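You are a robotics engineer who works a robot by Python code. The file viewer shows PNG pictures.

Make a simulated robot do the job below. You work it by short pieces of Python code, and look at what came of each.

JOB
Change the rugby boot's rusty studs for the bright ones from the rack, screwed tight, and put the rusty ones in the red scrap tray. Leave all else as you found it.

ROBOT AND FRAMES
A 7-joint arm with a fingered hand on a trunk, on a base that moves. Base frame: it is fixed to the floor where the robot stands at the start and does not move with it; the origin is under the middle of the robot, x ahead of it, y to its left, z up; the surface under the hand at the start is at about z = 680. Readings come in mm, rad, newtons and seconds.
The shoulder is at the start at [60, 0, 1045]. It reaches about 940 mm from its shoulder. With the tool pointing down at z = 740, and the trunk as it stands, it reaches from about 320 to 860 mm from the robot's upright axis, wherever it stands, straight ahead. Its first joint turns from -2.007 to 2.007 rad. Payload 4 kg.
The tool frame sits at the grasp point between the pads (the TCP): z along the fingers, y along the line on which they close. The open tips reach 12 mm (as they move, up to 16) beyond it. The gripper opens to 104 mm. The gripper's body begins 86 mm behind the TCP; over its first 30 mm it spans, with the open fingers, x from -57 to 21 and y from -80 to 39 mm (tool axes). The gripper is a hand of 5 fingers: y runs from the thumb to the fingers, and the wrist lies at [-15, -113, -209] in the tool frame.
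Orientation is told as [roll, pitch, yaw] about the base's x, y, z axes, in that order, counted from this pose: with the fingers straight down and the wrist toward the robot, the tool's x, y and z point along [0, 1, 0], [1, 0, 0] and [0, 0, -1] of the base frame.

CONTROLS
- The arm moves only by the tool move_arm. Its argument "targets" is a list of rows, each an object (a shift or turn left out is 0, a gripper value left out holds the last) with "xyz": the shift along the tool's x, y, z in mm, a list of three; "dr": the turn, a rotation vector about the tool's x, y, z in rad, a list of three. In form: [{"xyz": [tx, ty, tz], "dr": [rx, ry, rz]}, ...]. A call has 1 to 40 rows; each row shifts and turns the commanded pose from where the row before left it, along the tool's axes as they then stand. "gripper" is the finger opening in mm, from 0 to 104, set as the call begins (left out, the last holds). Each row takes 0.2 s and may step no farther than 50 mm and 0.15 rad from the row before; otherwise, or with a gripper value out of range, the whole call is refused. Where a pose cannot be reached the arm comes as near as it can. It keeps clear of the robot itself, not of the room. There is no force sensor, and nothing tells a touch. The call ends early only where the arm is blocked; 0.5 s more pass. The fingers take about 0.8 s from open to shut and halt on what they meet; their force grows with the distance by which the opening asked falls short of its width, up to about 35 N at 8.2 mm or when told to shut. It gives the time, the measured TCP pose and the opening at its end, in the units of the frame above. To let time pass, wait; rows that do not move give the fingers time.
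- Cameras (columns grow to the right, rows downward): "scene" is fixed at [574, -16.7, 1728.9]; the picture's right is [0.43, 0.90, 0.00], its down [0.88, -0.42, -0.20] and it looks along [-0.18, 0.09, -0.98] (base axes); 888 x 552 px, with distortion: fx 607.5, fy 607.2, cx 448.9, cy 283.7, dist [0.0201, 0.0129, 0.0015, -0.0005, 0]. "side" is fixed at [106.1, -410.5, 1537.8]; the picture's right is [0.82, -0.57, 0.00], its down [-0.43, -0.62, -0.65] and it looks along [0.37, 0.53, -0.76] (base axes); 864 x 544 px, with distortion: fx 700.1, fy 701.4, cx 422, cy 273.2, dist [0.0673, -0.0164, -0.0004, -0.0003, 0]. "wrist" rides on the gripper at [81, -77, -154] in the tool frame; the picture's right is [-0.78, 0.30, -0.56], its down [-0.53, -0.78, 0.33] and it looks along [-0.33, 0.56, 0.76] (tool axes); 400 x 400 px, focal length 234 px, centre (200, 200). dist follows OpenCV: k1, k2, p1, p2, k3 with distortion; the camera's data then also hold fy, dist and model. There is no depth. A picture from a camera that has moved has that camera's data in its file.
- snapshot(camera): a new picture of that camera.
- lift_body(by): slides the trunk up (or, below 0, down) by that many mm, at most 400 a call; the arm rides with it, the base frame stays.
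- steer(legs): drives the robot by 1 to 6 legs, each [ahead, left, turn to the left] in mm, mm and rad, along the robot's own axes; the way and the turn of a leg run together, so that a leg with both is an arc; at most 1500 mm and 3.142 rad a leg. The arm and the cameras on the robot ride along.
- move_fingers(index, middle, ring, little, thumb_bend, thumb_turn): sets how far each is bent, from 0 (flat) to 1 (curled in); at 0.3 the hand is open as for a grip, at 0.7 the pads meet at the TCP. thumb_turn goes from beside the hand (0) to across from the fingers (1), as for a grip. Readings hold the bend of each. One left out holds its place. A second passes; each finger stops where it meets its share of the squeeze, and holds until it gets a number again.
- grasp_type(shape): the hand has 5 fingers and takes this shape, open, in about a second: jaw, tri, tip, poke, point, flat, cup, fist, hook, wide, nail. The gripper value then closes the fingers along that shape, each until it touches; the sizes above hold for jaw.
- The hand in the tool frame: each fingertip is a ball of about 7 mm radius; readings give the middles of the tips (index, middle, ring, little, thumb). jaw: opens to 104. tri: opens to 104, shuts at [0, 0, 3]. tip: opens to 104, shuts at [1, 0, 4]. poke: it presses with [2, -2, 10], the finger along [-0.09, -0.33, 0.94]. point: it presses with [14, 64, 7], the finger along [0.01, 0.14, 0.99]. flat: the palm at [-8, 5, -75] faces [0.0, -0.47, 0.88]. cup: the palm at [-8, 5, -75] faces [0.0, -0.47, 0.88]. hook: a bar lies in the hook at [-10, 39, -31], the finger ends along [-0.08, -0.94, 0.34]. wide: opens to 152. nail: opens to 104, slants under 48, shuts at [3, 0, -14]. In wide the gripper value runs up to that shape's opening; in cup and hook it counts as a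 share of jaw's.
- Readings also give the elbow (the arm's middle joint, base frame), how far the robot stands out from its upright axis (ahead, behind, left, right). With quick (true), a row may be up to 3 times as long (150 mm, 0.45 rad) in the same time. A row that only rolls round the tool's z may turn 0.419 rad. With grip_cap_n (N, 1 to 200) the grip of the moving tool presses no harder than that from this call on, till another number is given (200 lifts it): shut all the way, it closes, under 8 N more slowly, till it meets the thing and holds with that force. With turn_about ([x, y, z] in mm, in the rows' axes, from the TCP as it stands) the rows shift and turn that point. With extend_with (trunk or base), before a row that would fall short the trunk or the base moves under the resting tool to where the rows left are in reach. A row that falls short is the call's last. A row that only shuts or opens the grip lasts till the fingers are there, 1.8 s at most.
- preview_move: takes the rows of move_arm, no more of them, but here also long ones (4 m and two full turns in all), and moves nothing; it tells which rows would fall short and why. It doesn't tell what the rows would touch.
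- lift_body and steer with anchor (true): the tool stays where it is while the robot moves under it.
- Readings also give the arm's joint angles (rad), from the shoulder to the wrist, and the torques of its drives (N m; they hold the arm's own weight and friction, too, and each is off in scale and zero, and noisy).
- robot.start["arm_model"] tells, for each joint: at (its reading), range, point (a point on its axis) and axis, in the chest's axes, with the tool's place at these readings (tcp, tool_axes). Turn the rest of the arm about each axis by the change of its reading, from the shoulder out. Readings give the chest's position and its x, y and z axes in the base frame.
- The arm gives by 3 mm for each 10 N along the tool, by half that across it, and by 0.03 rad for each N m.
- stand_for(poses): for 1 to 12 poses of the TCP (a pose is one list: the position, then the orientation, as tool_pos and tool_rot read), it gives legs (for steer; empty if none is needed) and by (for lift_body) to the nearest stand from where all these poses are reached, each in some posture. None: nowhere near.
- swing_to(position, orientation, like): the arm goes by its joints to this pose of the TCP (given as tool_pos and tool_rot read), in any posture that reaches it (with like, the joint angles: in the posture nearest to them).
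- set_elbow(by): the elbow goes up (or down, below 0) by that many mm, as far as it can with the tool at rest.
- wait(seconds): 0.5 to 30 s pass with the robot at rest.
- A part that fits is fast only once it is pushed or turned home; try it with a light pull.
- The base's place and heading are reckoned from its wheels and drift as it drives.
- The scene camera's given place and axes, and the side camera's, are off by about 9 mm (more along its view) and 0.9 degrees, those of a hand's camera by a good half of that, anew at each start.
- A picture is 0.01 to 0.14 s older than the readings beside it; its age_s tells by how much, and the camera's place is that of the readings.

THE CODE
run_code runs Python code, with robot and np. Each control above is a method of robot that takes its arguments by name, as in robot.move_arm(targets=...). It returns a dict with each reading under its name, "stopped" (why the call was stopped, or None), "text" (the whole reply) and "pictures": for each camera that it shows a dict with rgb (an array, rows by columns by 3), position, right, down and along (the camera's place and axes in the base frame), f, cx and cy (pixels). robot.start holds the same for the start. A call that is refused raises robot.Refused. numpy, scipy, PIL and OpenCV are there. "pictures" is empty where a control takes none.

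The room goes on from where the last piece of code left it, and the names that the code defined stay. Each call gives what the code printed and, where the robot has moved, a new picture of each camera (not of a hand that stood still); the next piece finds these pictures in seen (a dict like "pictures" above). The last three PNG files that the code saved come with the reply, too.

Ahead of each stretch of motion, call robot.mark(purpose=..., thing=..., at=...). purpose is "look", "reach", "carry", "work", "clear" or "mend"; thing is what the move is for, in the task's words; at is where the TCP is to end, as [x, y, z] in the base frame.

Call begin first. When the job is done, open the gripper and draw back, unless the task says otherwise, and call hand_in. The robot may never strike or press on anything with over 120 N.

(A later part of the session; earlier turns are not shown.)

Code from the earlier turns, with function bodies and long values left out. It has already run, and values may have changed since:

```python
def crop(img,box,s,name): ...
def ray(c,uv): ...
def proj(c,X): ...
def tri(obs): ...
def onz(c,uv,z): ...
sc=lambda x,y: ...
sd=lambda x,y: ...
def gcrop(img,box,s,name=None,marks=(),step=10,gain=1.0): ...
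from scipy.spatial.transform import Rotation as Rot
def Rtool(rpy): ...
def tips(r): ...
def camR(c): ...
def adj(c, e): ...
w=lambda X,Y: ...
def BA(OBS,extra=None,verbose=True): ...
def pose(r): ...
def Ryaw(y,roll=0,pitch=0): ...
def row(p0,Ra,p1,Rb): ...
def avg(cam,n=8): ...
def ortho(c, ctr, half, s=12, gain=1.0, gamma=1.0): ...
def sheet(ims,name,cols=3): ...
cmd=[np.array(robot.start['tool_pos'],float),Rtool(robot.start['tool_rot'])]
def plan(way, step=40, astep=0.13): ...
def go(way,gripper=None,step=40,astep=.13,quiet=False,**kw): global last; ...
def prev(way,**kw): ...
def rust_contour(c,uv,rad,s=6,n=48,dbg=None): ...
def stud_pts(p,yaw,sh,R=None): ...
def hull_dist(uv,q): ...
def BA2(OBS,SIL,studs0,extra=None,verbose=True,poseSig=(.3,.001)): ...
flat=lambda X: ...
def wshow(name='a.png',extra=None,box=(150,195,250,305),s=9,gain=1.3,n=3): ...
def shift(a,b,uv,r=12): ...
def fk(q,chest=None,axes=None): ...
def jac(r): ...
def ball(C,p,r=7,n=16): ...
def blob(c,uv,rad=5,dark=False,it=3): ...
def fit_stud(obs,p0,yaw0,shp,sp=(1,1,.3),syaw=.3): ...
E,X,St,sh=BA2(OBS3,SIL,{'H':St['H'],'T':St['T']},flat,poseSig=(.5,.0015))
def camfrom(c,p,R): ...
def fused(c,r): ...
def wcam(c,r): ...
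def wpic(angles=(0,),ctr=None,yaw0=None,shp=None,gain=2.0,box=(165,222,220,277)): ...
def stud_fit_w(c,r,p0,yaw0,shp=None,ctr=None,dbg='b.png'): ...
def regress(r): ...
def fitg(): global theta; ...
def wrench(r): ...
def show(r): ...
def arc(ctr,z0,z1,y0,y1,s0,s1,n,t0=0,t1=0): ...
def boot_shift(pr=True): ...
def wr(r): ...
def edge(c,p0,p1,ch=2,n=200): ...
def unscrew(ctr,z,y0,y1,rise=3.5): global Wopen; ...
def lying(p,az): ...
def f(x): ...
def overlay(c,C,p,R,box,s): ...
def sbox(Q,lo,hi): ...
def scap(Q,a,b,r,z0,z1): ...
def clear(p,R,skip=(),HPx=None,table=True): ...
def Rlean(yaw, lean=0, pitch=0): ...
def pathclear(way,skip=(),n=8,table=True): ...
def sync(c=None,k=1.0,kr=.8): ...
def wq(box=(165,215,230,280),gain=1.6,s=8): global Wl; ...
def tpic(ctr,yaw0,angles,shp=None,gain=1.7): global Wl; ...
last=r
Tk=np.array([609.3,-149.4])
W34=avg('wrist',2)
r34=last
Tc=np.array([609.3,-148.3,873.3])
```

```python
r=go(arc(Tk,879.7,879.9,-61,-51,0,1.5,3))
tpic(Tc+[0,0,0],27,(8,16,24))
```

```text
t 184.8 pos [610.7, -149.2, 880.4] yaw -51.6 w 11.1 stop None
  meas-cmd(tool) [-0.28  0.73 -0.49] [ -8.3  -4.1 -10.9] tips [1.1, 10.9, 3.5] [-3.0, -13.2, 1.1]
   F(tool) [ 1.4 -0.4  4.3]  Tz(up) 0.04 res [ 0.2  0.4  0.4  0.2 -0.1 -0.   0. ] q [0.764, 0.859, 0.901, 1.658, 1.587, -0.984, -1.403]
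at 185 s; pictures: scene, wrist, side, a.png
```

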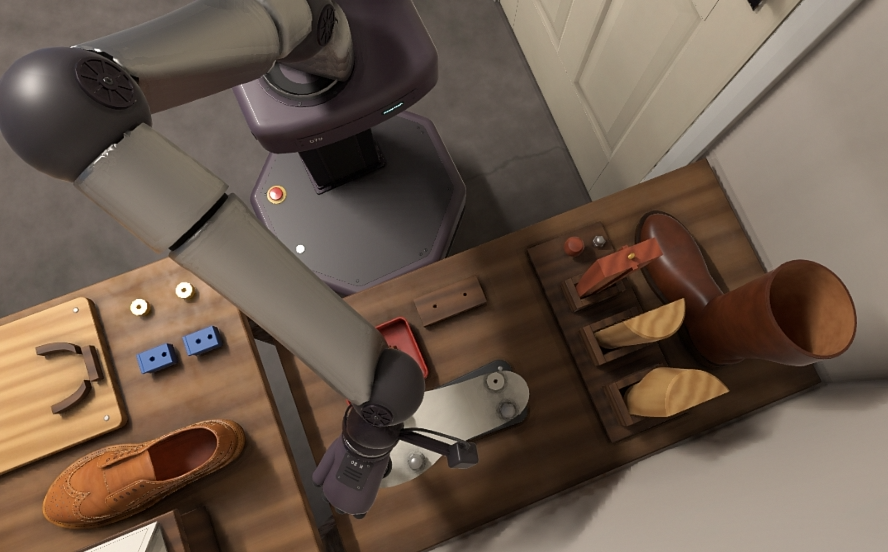

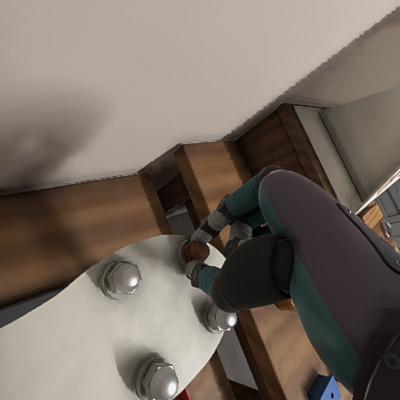

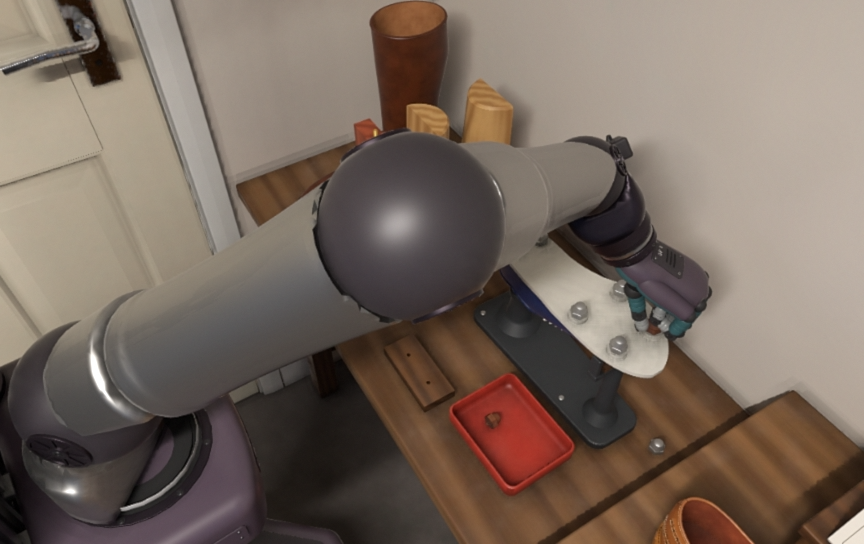

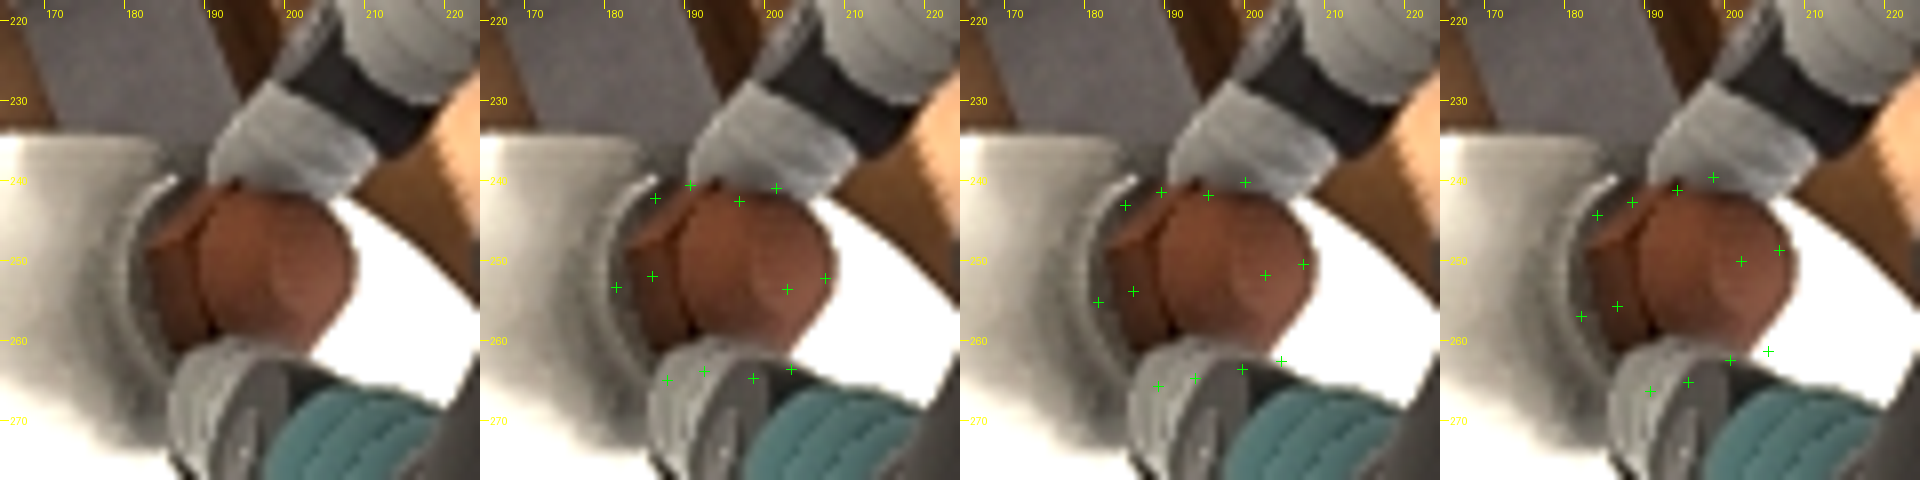

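```python
r=go(arc(Tk,879.9,880.3,-51,-43,1.5,0,1)+arc(Tk,880.3,880.8,-43,85,0,0,16),gripper=0,grip_cap_n=7)
tpic(Tc+[0,-.5,.5],27,(170,180,190))
```

```text
t 187.2 pos [609.1, -149.6, 880.0] yaw 16.0 w 14.5 stop None
  meas-cmd(tool) [-0.13 -0.25  0.8 ] [    0.6    -6.  -1203.5] tips [0.5, 13.1, 4.8] [-0.7, -14.0, 2.3]
   F(tool) [-0.8 -3.4  3.2]  Tz(up) -0.05 res [-0.1  0.7  0.4 -0.1 -0.  -0.   0. ] q [1.229, 1.401, 1.534, 1.616, 1.653, -0.88, -3.011]
at 187 s; pictures: scene, wrist, side, a.png
```

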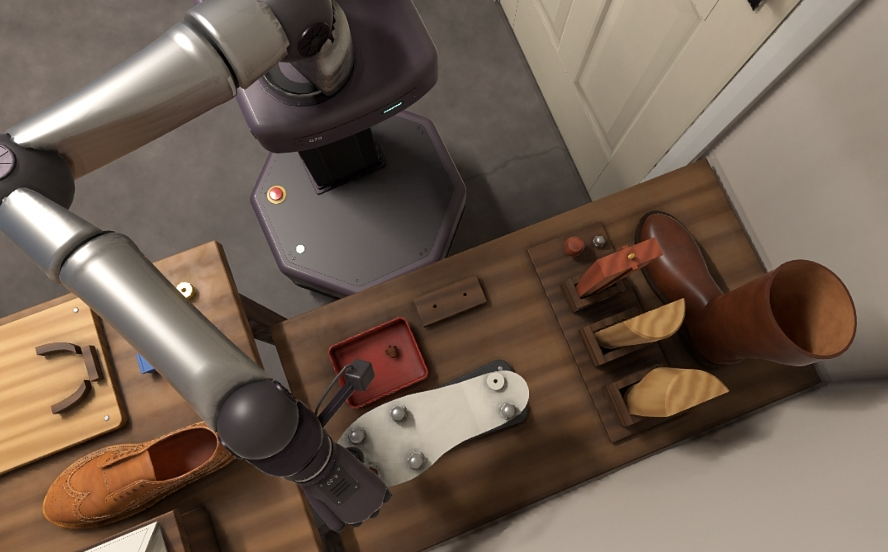

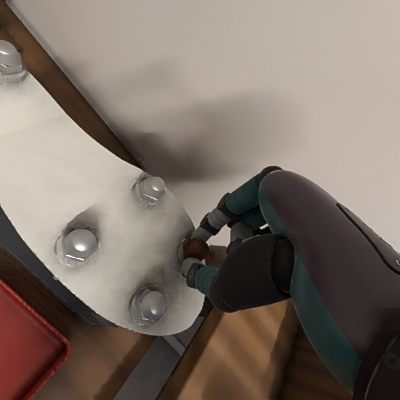

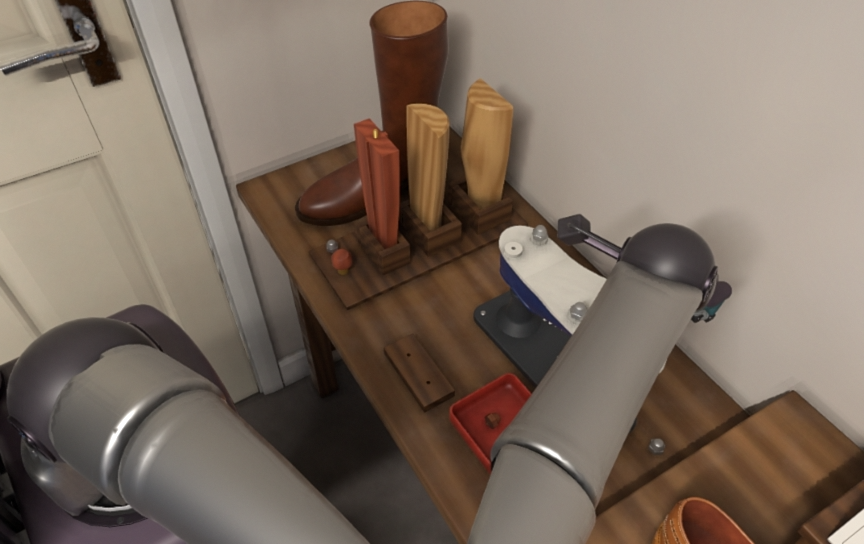

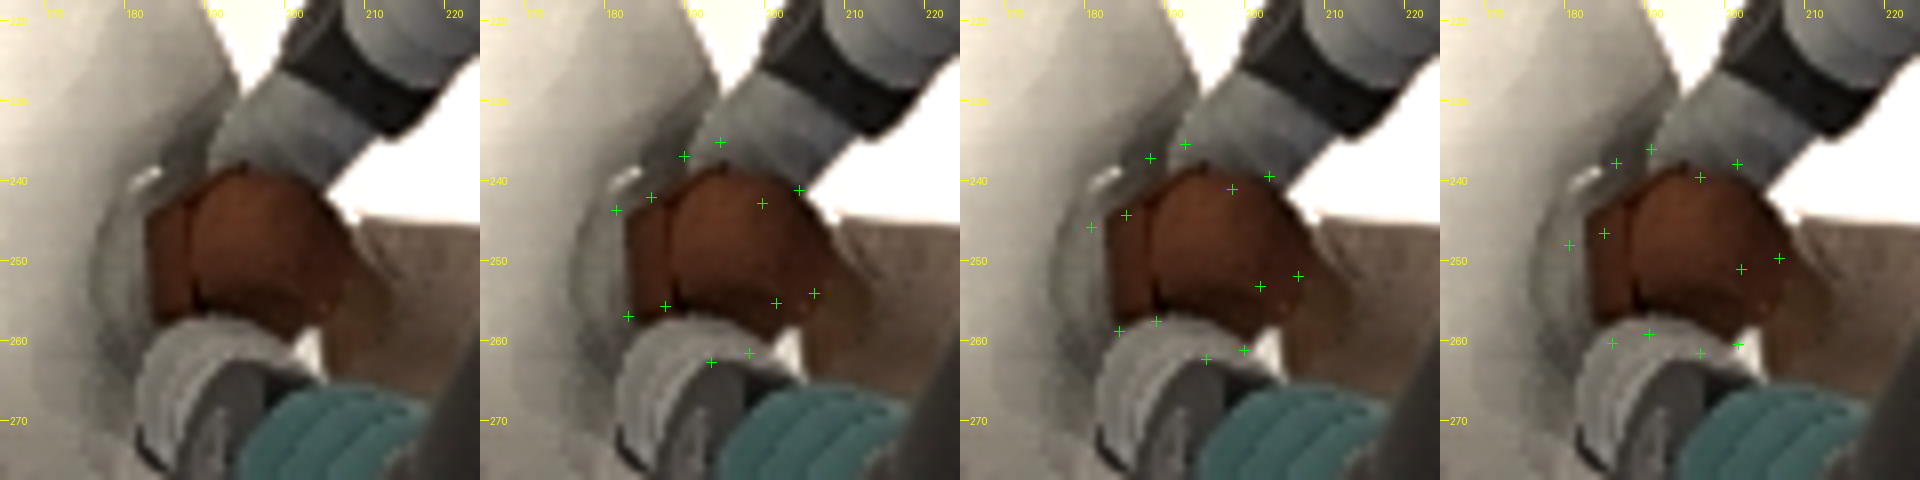

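```python
print(last['text'])
sync(Wl,kr=1)
def prevq(way,**kw):
    rows,p,R=plan(way,**kw);r=robot.preview_move(targets=rows);print(len(rows),r['text'].split('\n')[0][:300])
prevq(arc(Tk,880.3,880.3,16,-104,0,0,15))
prevq(arc(Tk,880.3,880.3,16,-104,0,0,15)+arc(Tk,880.3,880.3,-104,16,0,0,15))
```

```text
clock: 187.2
tool_pos: [609.1, -149.6, 880.0]
tool_rot: [-0.004, -0.004, 0.28]
gripper_width: 14.5
shape: tip
bend: [0.64, 1.0, 1.0, 1.0, 0.64, 1.0]
fingertips: [[0.5, 13.1, 4.8], [-9.1, -2.8, -58.3], [-24.7, -3.4, -65.2], [-37.3, -4.9, -70.0], [-0.7, -14.0, 2.3]]
joint angles: [1.229, 1.401, 1.534, 1.616, 1.653, -0.88, -3.011]
joint torques: [1.03, -22.06, 8.1, -2.23, -0.02, 0.04, -0.03]
elbow: [174.5, -325.0, 1105.6]
out of reach, approached as far as the arm can: row 9 (row 9: joint 7 at its end (1 is at the shoulder); short by 2.0 mm and 0.087 rad)
joints allow a turn about the tool's z of: [3.316, 0.0]
trunk travel left (down, up): [-625.0, 365.0]
robot x, y, heading: [-1.7, 2.3, 0.0]
stands out: [654.0, 276.0, 276.0, 398.0]
chest position: [1.8, -0.2, 1046.2]
chest axes: [[1.0, 0.0006, -0.0014], [-0.0006, 1.0, 0.0006], [0.0014, -0.0006, 1.0]]
sync [-0.39 -0.6  -0.64] [    1.2    -6.8 -1203.3]
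15 every row is in reach
30 every row is in reach
at 187 s; pictures: scene, wrist, side
```

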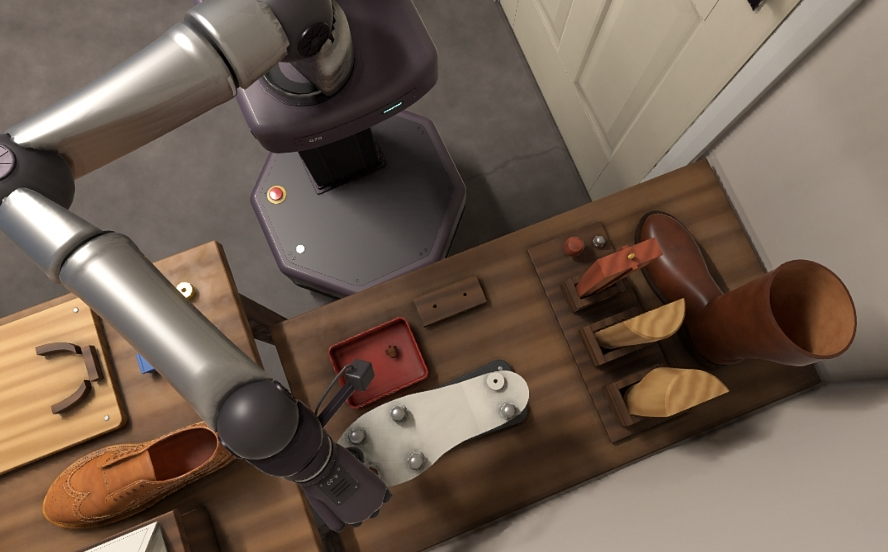

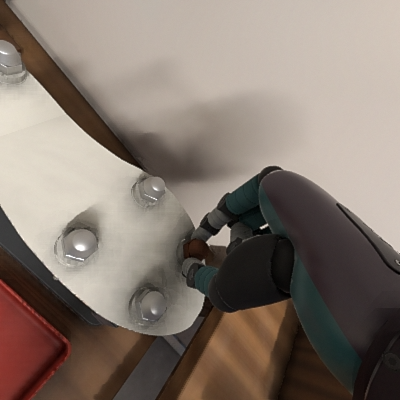

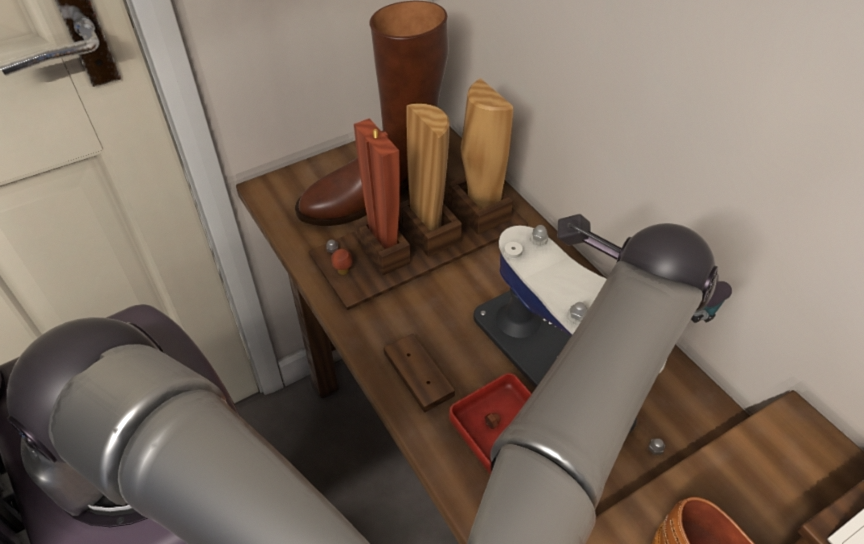

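```python
CAP=7;turnT=112
def back(ctr,z,y0,dz=0):
    global Wopen
    yn=np.degrees(last['tool_rot'][2])
    r=go([(cmd[0]-[0,0,dz],cmd[1])]+arc(ctr,z+.3,z,yn,y0,0,0,int(np.ceil(abs(yn-y0)/8.4))),gripper=33,quiet=True)
    assert 'out of reach' not in r['text'],r['text']
    c=dict(robot.snapshot(camera='wrist')['pictures']['wrist']);p,R=fused(c,last);d=p-cmd[0];rv=Rot.from_matrix(R@cmd[1].T).as_rotvec()
    cmd[0]=cmd[0]+.6*d;cmd[1]=Rot.from_rotvec(rv*(.5 if np.abs(rv).max()<.02 else 1)).as_matrix()@cmd[1];print('drift',d,np.round(rv*1000,1),'elbow',r['elbow']);Wopen=c
    return r
def stroke(ctr,z,y0,y1,rise=.4,pull=0,cap=None):
    go(arc(ctr,z,z,y0,y0,0,0,1),gripper=0,grip_cap_n=CAP if cap is None else cap,quiet=True)
    n=int(np.ceil(abs(y1-y0)/8.4));ym=y0+(y1-y0)*(n-3)/n
    r=go(arc(ctr,z,z+rise,y0,ym,0,0,n-3)+arc(ctr,z+rise,z+rise+pull,ym,y1,0,0,3))
    assert 'out of reach' not in r['text'],r['text']
    return r
back(Tk,880.5,-102)
x=stud_fit_w(Wopen,last,Tc+[0,0,.3],St['T'][3])
```

```text
drift [-1.61 -0.98 -0.56] [ 0.8  6.1 -3.9] elbow [317.4, -201.8, 1168.4]
stud [ 608.46 -148.2   873.52] angle 13.739723362221682 cost 8.687217381236046 37 in tool [ 0.33 -2.3   6.41]
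at 192 s; pictures: scene, wrist, side, b.png
```

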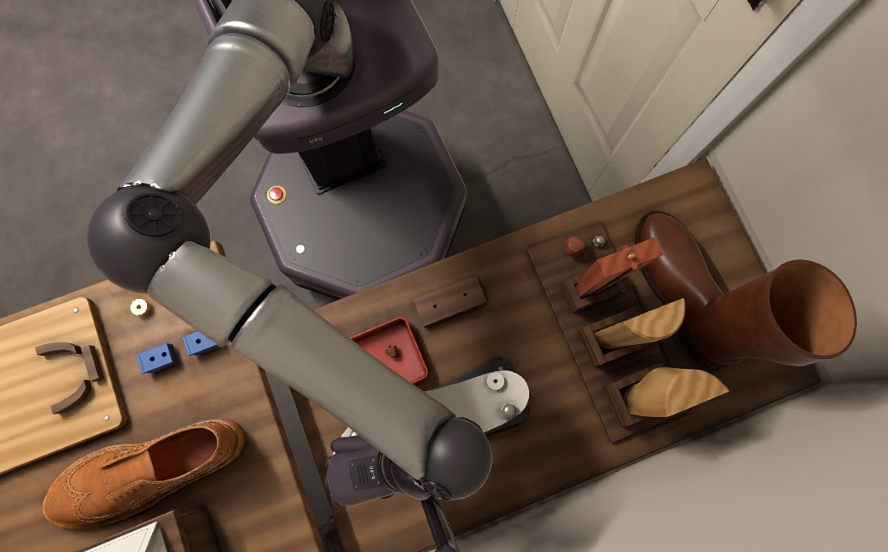

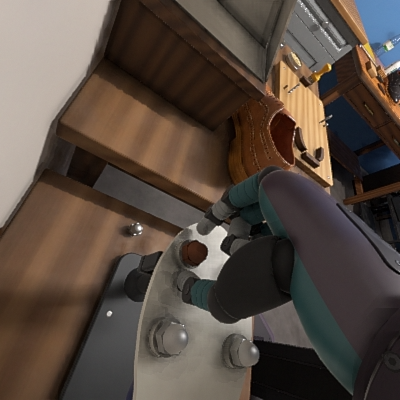

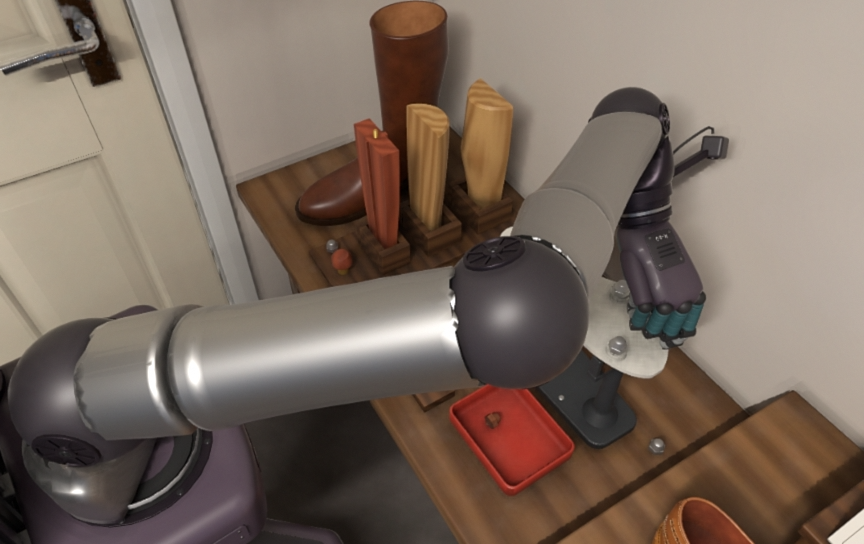

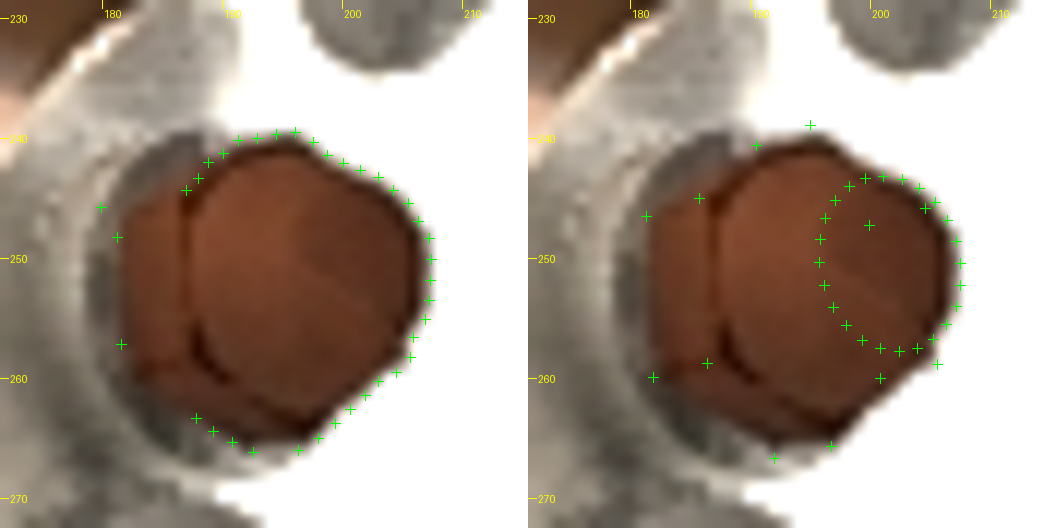

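```python
Tk=np.array([608.9,-148.7]);turnT=109;ims=[]
zT=lambda: 880.5+turnT/360
r=stroke(Tk,zT(),-104,2);turnT+=106;ims.append(wq(s=6))
for i in range(3):
    back(Tk,zT(),-117);ims.append(gcrop(Wopen['rgb'],(165,215,230,280),6,None,gain=1.6))
    r=stroke(Tk,zT(),-117,2);turnT+=119;ims.append(wq(s=6))
    if abs(r['fingertips'][0][0])>6 or r['fingertips'][0][1]-r['fingertips'][4][1]<24: break
sheet(ims,'a.png',4);print(turnT)
```

```text
t 195.8 pos [608.1, -150.0, 880.7] yaw 1.8 w 15.8 stop None
  meas-cmd(tool) [-1.27 -0.84  0.51] [-4.1  1.9 -3.9] tips [-0.3, 14.0, 3.4] [0.1, -15.4, 1.9]
   F(tool) [0.5 0.8 0.2]  Tz(up) 0.15 res [ 0.3  0.7  0.2 -0.3  0.1  0.  -0. ] q [1.194, 1.236, 1.4, 1.676, 1.56, -0.796, -2.59]
drift [-0.53  0.5  -0.  ] [ 0.9  2.8 -3.3] elbow [332.6, -171.5, 1178.4]
t 205.4 pos [608.9, -147.6, 881.6] yaw 1.7 w 17.7 stop None
  meas-cmd(tool) [ 1.1   0.03 -0.11] [-5.9 -3.2 -4.9] tips [-0.5, 15.9, 3.6] [2.0, -14.9, 2.9]
   F(tool) [0.2 0.5 2. ]  Tz(up) -0.02 res [ 0.2 -0.5 -0.3  0.5 -0.1  0.1  0. ] q [1.175, 1.145, 1.307, 1.684, 1.634, -0.698, -2.58]
drift [0.66 0.3  0.41] [-2.9  1.5 -1.5] elbow [334.4, -163.1, 1191.1]
t 215.7 pos [608.9, -149.5, 881.2] yaw 1.8 w 15.4 stop None
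  meas-cmd(tool) [-0.8  -0.03  0.63] [-2.9 -2.1 -3.9] tips [0.2, 15.1, 3.7] [1.3, -15.2, 3.0]
   F(tool) [2.1 0.3 3.7]  Tz(up) -0.12 res [-0.8 -0.6 -0.  -0.  -0.1 -0.1  0. ] q [1.173, 1.136, 1.299, 1.681, 1.649, -0.688, -2.59]
drift [-0.87  0.16 -0.5 ] [ 1.2 -0.4 -1.5] elbow [330.9, -161.0, 1196.0]
t 225.3 pos [608.6, -150.1, 880.8] yaw 1.9 w 13.7 stop None
  meas-cmd(tool) [-1.39 -0.35  1.36] [ 1.1 -4.  -1.9] tips [0.0, 13.0, 4.1] [0.5, -15.7, 3.1]
   F(tool) [-0.3  0.   3.4]  Tz(up) 0.05 res [-0.2  0.8  0.4 -0.4  0.  -0.1 -0. ] q [1.171, 1.131, 1.293, 1.677, 1.665, -0.681, -2.601]
572
at 225 s; pictures: scene, wrist, side, a.png
```

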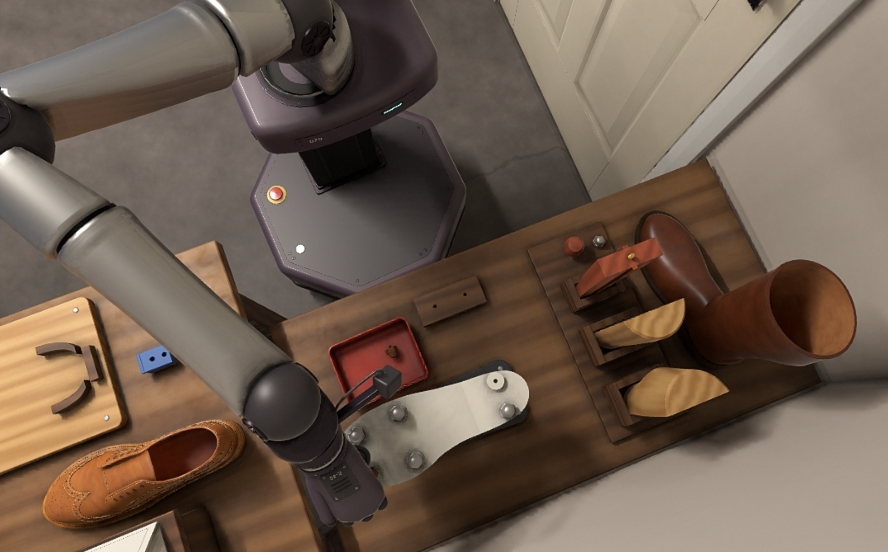

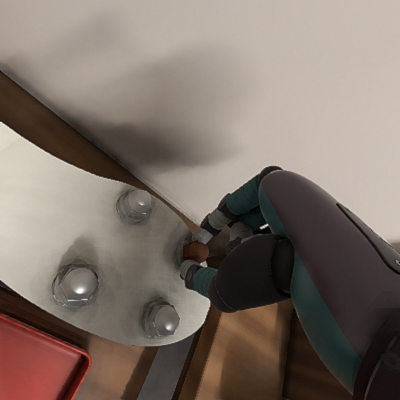

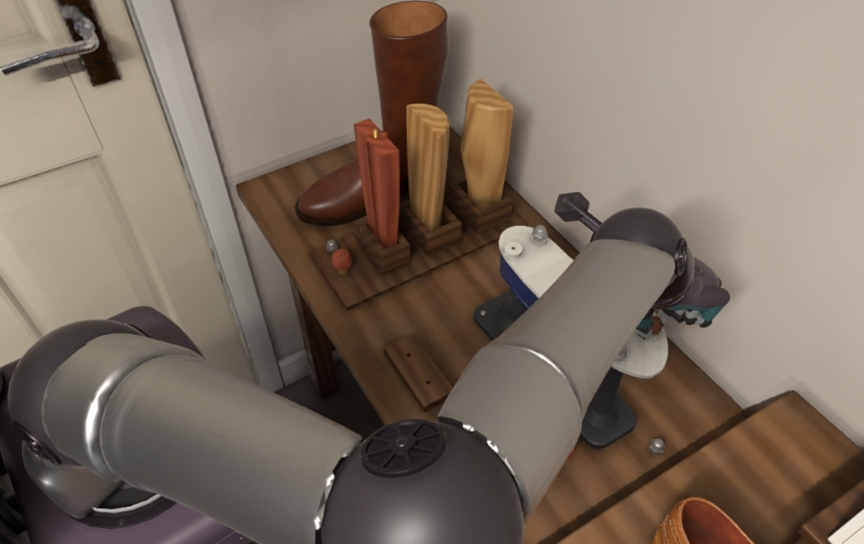

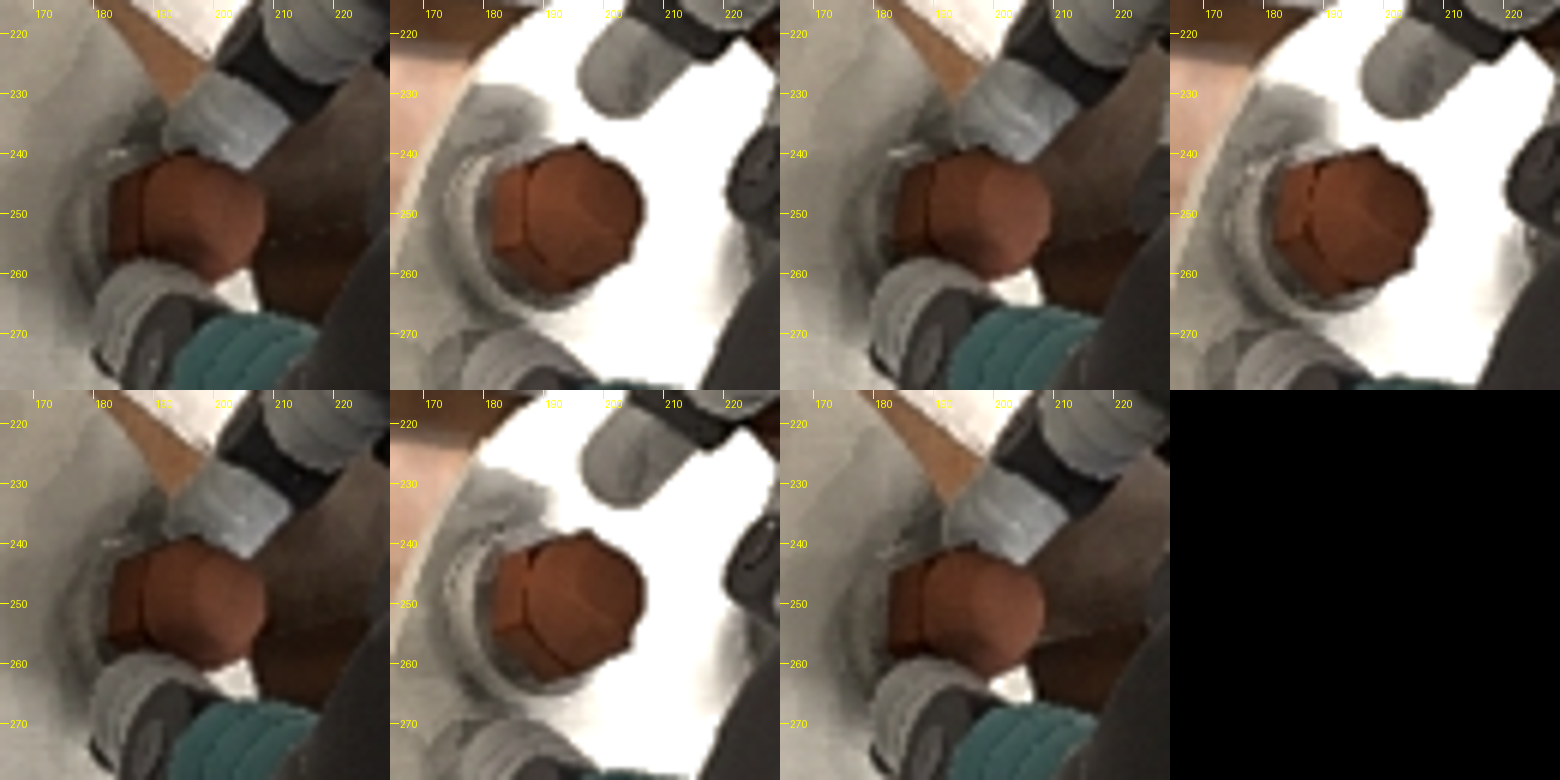

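```python
ims=[];turnT=560
for i in range(4):
    back(Tk,zT(),-118,dz=1.2 if i else 0)
    r=stroke(Tk,zT(),-118,2,pull=3);turnT+=120;ims.append(wq(s=6))
    if abs(r['fingertips'][0][0])>6 or r['fingertips'][0][1]-r['fingertips'][4][1]<24 or wr(r)[0][2]>-1: break
sheet(ims,'a.png',4);print(turnT)
```

```text
drift [ 1.19 -1.55 -0.71] [-0.1 -0.8  2.3] elbow [333.3, -158.9, 1193.5]
t 234.2 pos [608.6, -150.6, 885.2] yaw 1.8 w 14.6 stop None
  meas-cmd(tool) [-1.89 -0.36  0.25] [ 0.1 -4.  -3.9] tips [0.4, 14.1, 4.2] [1.0, -15.9, 2.3]
   F(tool) [ 1.3  1.2 -3.5]  Tz(up) 0.11 res [ 0.4  0.5  0.1 -0.2  0.1  0.  -0. ] q [1.171, 1.117, 1.286, 1.681, 1.677, -0.674, -2.599]
drift [ 0.28 -0.28 -0.89] [-0.7 -3.1 -3.2] elbow [334.1, -155.9, 1199.9]
t 242.4 pos [607.7, -150.3, 885.2] yaw 1.7 w 15.0 stop None
  meas-cmd(tool) [-1.56 -1.25  0.59] [ 2.   1.1 -4.9] tips [0.6, 13.2, 4.8] [-0.3, -16.0, 2.0]
   F(tool) [ 0.8 -0.7 -4.1]  Tz(up) 0.09 res [ 0.3  0.5  0.1 -0.2  0.1  0.  -0. ] q [1.168, 1.112, 1.283, 1.676, 1.696, -0.672, -2.609]
drift [-0.82  0.56 -0.52] [ 0.6  0.5 -1.9] elbow [335.2, -154.2, 1201.3]
t 250.5 pos [608.0, -149.7, 885.0] yaw 2.0 w 14.1 stop None
  meas-cmd(tool) [-0.97 -0.93  1.12] [-1.  -0.   0.1] tips [-0.7, 15.3, 4.1] [1.0, -14.0, 3.6]
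   F(tool) [ 2.3  1.4 -3.2]  Tz(up) -0.07 res [-0.7 -0.9 -0.4 -0.3  0.  -0.   0. ] q [1.166, 1.098, 1.271, 1.677, 1.71, -0.661, -2.616]
drift [ 0.   -0.78  0.89] [0.7 1.2 2.2] elbow [334.9, -151.7, 1206.5]
t 258.8 pos [609.1, -150.4, 885.1] yaw 2.1 w 12.6 stop None
  meas-cmd(tool) [-1.7   0.14  1.37] [-7.  -1.2  1.1] tips [1.4, 13.8, 3.2] [0.2, -16.1, 2.5]
   F(tool) [ 3.6  1.5 -2.4]  Tz(up) 0.06 res [ 0.3  0.4  0.1 -0.   0.   0.  -0. ] q [1.154, 1.079, 1.248, 1.677, 1.719, -0.644, -2.613]
1040
at 259 s; pictures: scene, wrist, side, a.png
```

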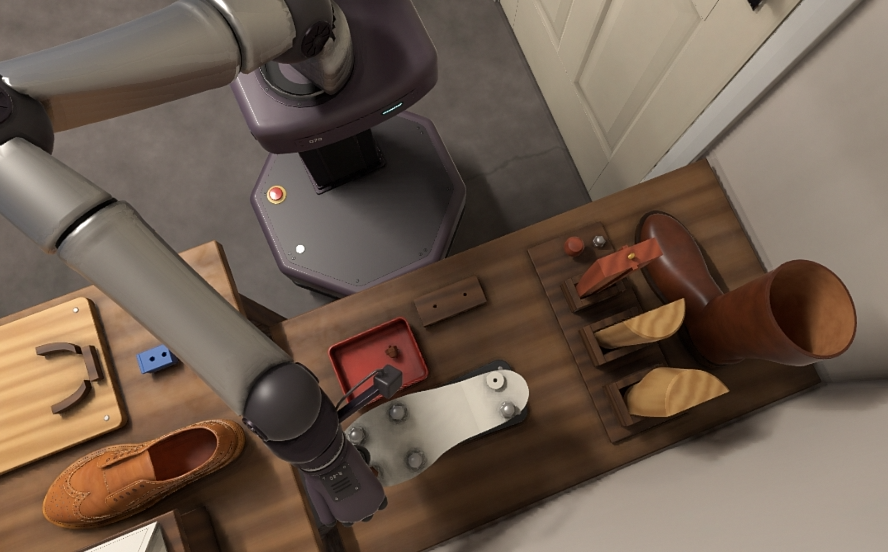

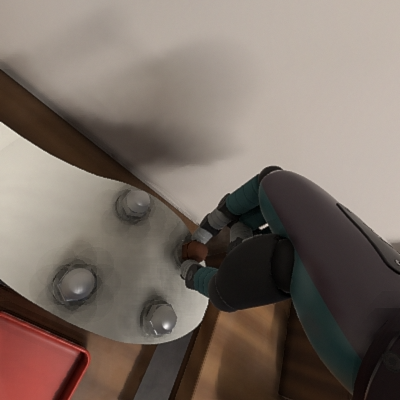

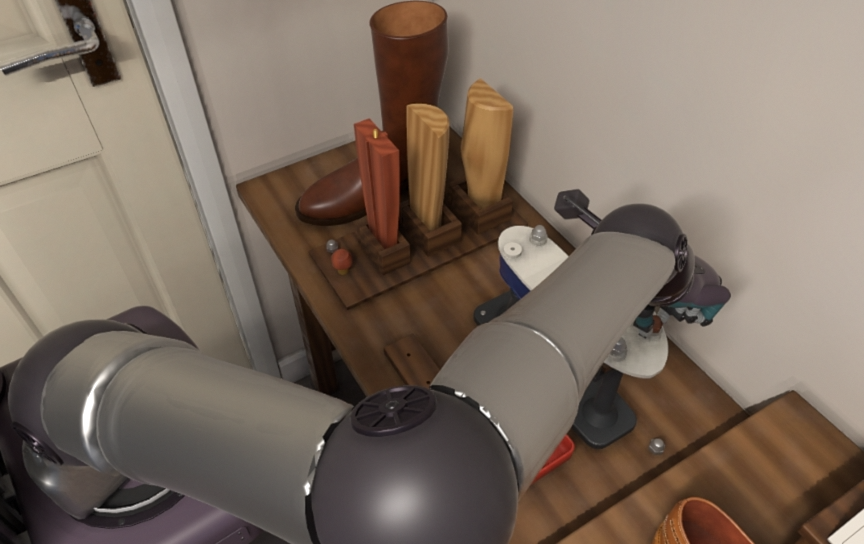

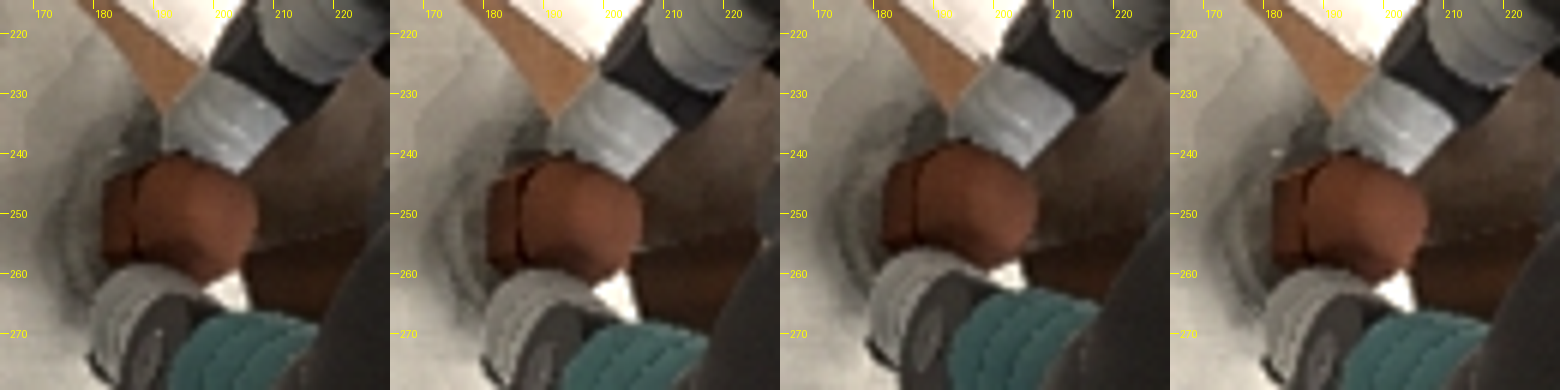

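```python
ims=[];CAP=5
for i in range(3):
    back(Tk,zT(),-118,dz=1.2)
    r=stroke(Tk,zT(),-118,2,pull=3);turnT+=120;ims.append(wq(s=6))
    if abs(r['fingertips'][0][0])>6 or r['fingertips'][0][1]-r['fingertips'][4][1]<24 or wr(r)[0][2]>-1.2: break
sheet(ims,'a.png',4);print(turnT)
```

```text
drift [ 1.05 -0.03  0.9 ] [ 0.2 -3.8 -1.2] elbow [331.7, -146.7, 1208.6]
t 267.1 pos [607.0, -150.2, 884.0] yaw 1.8 w 11.6 stop None
  meas-cmd(tool) [-1.45 -1.94  2.79] [ 3.9  4.1 -2.9] tips [-0.5, 14.8, 4.7] [-1.4, -13.2, 2.9]
   F(tool) [ 1.7  1.4 -2.7]  Tz(up) 0.13 res [ 0.3  0.6  0.2 -0.2  0.1  0.  -0. ] q [1.155, 1.07, 1.237, 1.677, 1.745, -0.632, -2.623]
drift [-1.07  1.36 -1.26] [-1.4  2.3 -2.2] elbow [331.7, -145.3, 1212.0]
t 275.4 pos [609.2, -149.7, 885.5] yaw 1.9 w 10.4 stop None
  meas-cmd(tool) [-1.    0.27  1.63] [-6.1  1.8 -0.9] tips [0.3, 13.1, 4.9] [0.1, -16.4, 2.3]
   F(tool) [ 0.4 -2.2 -2.8]  Tz(up) 0.07 res [ 0.1  0.7  0.3 -0.3  0.  -0.  -0. ] q [1.148, 1.058, 1.229, 1.674, 1.752, -0.627, -2.627]
drift [-0.38 -0.56  0.47] [-1.5  1.6  3.4] elbow [332.2, -138.9, 1212.7]
t 283.6 pos [610.4, -150.0, 886.5] yaw 1.8 w 12.6 stop None
  meas-cmd(tool) [-1.34  1.46  0.96] [-5.  -0.2 -3.9] tips [0.9, 13.1, 4.8] [0.5, -15.4, 3.1]
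   F(tool) [ 0.6  0.3 -3.6]  Tz(up) 0.13 res [ 0.4  0.5  0.1 -0.2  0.1  0.  -0. ] q [1.14, 1.044, 1.206, 1.677, 1.763, -0.606, -2.621]
1400
at 284 s; pictures: scene, wrist, side, a.png
```

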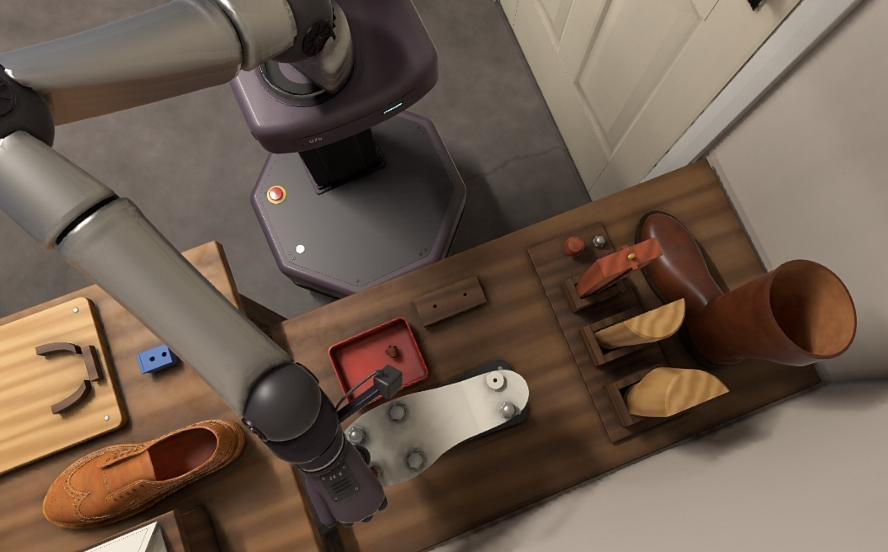

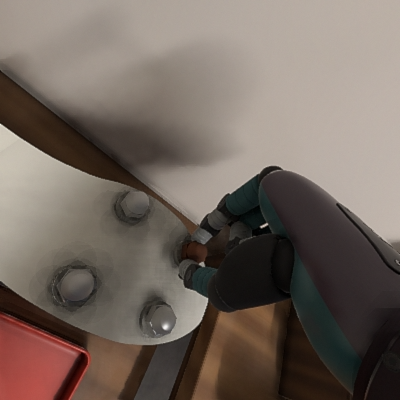

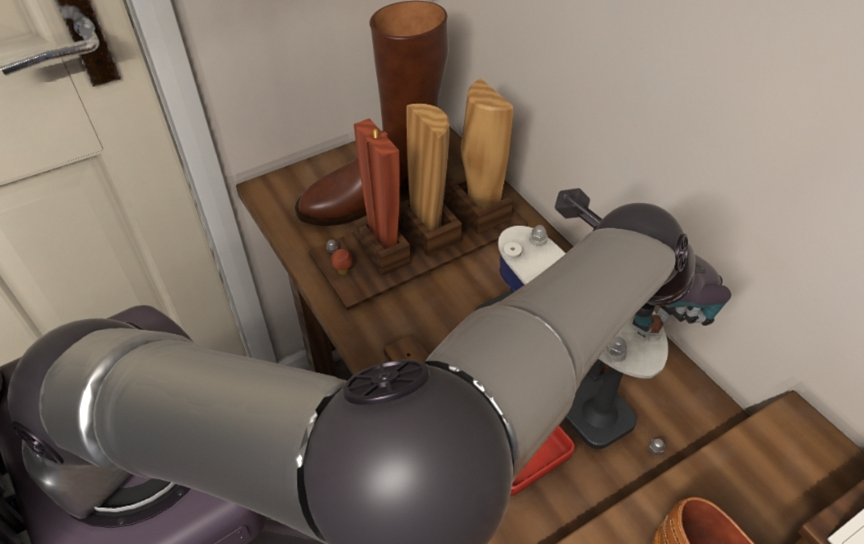

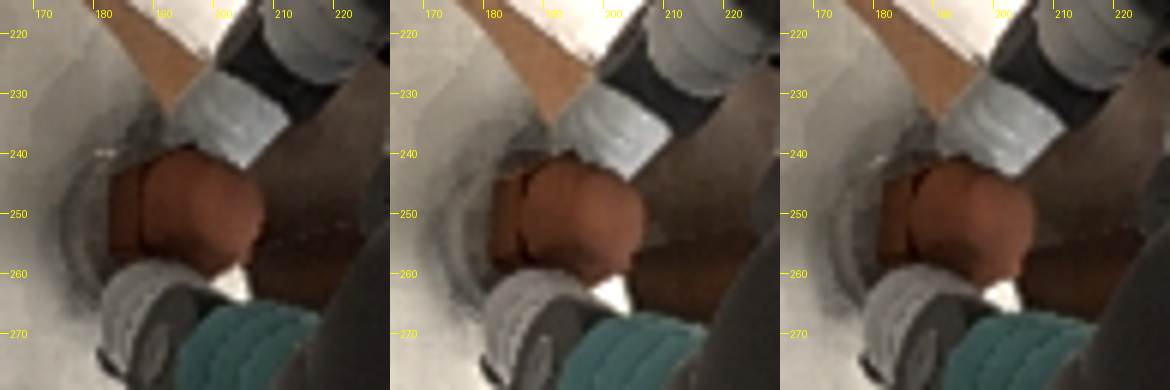

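```python
back(Tk,zT(),-120,dz=1.2)
r=stroke(Tk,zT(),-120,0,pull=3.5);turnT+=120
sheet([gcrop(Wopen['rgb'],(165,215,230,280),8,None,gain=1.6),wq()],'a.png')
```

```text
drift [-0.52  0.55 -0.61] [-0.2 -4.  -2.9] elbow [332.4, -141.3, 1212.1]
t 291.8 pos [608.4, -149.2, 888.0] yaw -0.2 w 11.1 stop None
  meas-cmd(tool) [-0.5  -0.5   0.29] [ 0.  5. -4.] tips [0.7, 12.8, 5.0] [-0.5, -16.1, 2.8]
   F(tool) [-0.6  0.4  0.2]  Tz(up) 0.07 res [ 0.3  0.7  0.3 -0.2  0.1 -0.  -0. ] q [1.129, 1.016, 1.187, 1.677, 1.777, -0.604, -2.581]
at 292 s; pictures: scene, wrist, side, a.png
```

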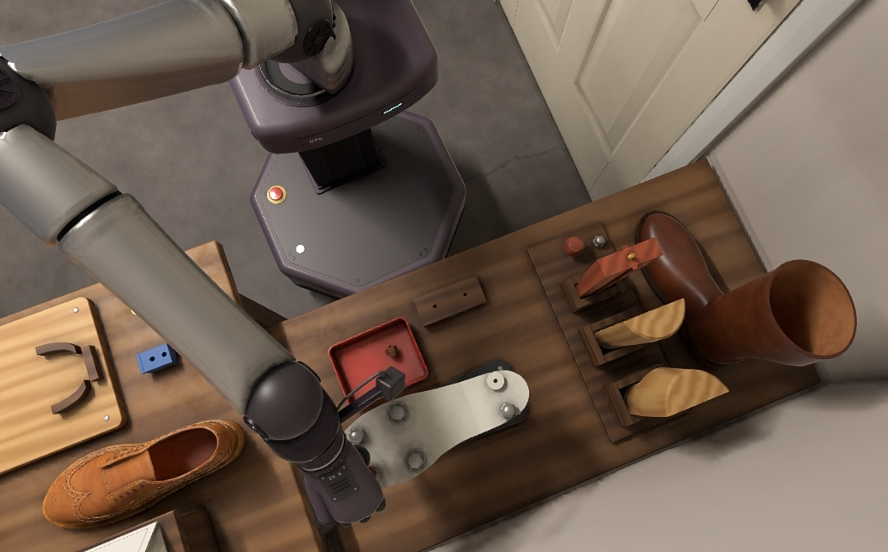

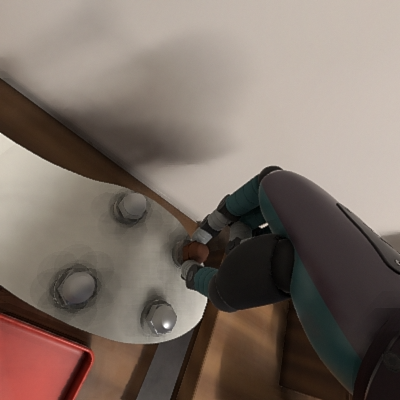

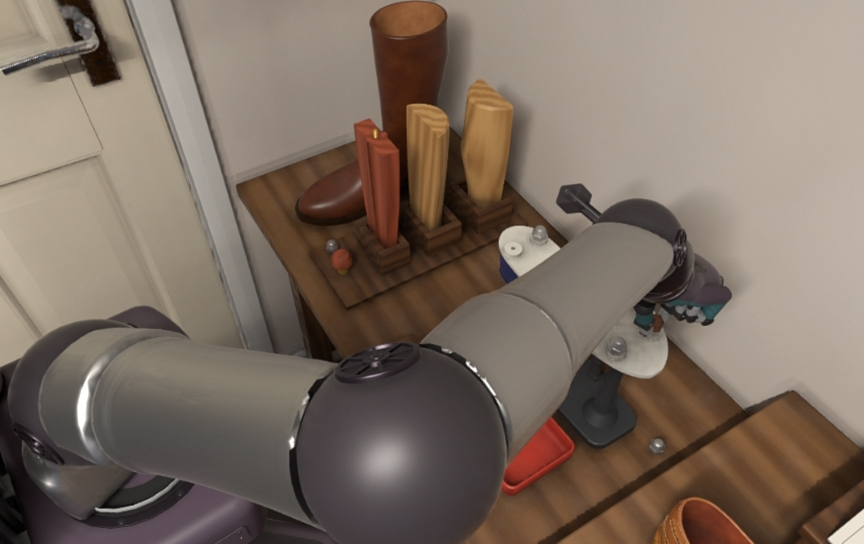

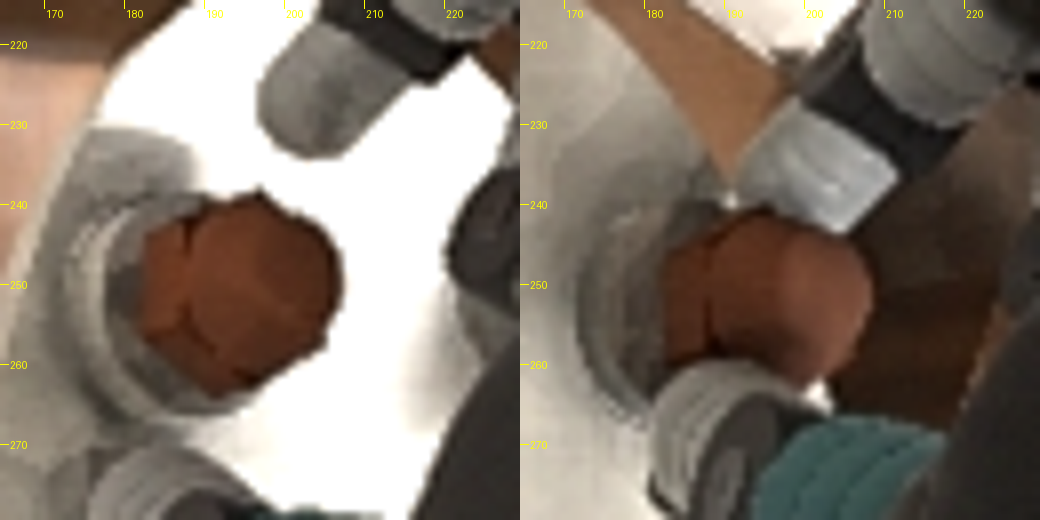

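```python
robot.mark(purpose='carry',thing='rusty toe stud',at=[458,-115,699])
a=wq()
r=go([(cmd[0]+[0,0,7],cmd[1],1.8)],gripper=0,grip_cap_n=4)
sheet([a,wq()],'a.png')
```

```text
t 293.7 pos [609.7, -149.1, 895.9] yaw -0.2 w 11.1 stop None
  meas-cmd(tool) [-0.4   0.8  -0.62] [ 1.  5. -4.] tips [0.8, 13.1, 4.2] [-0.7, -15.2, 2.3]
   F(tool) [-0.3  1.7  1.1]  Tz(up) -0.13 res [-0.8 -0.7 -0.2 -0.1 -0.1 -0.1  0. ] q [1.131, 1.009, 1.203, 1.674, 1.792, -0.618, -2.59]
at 294 s; pictures: scene, wrist, side, a.png
```

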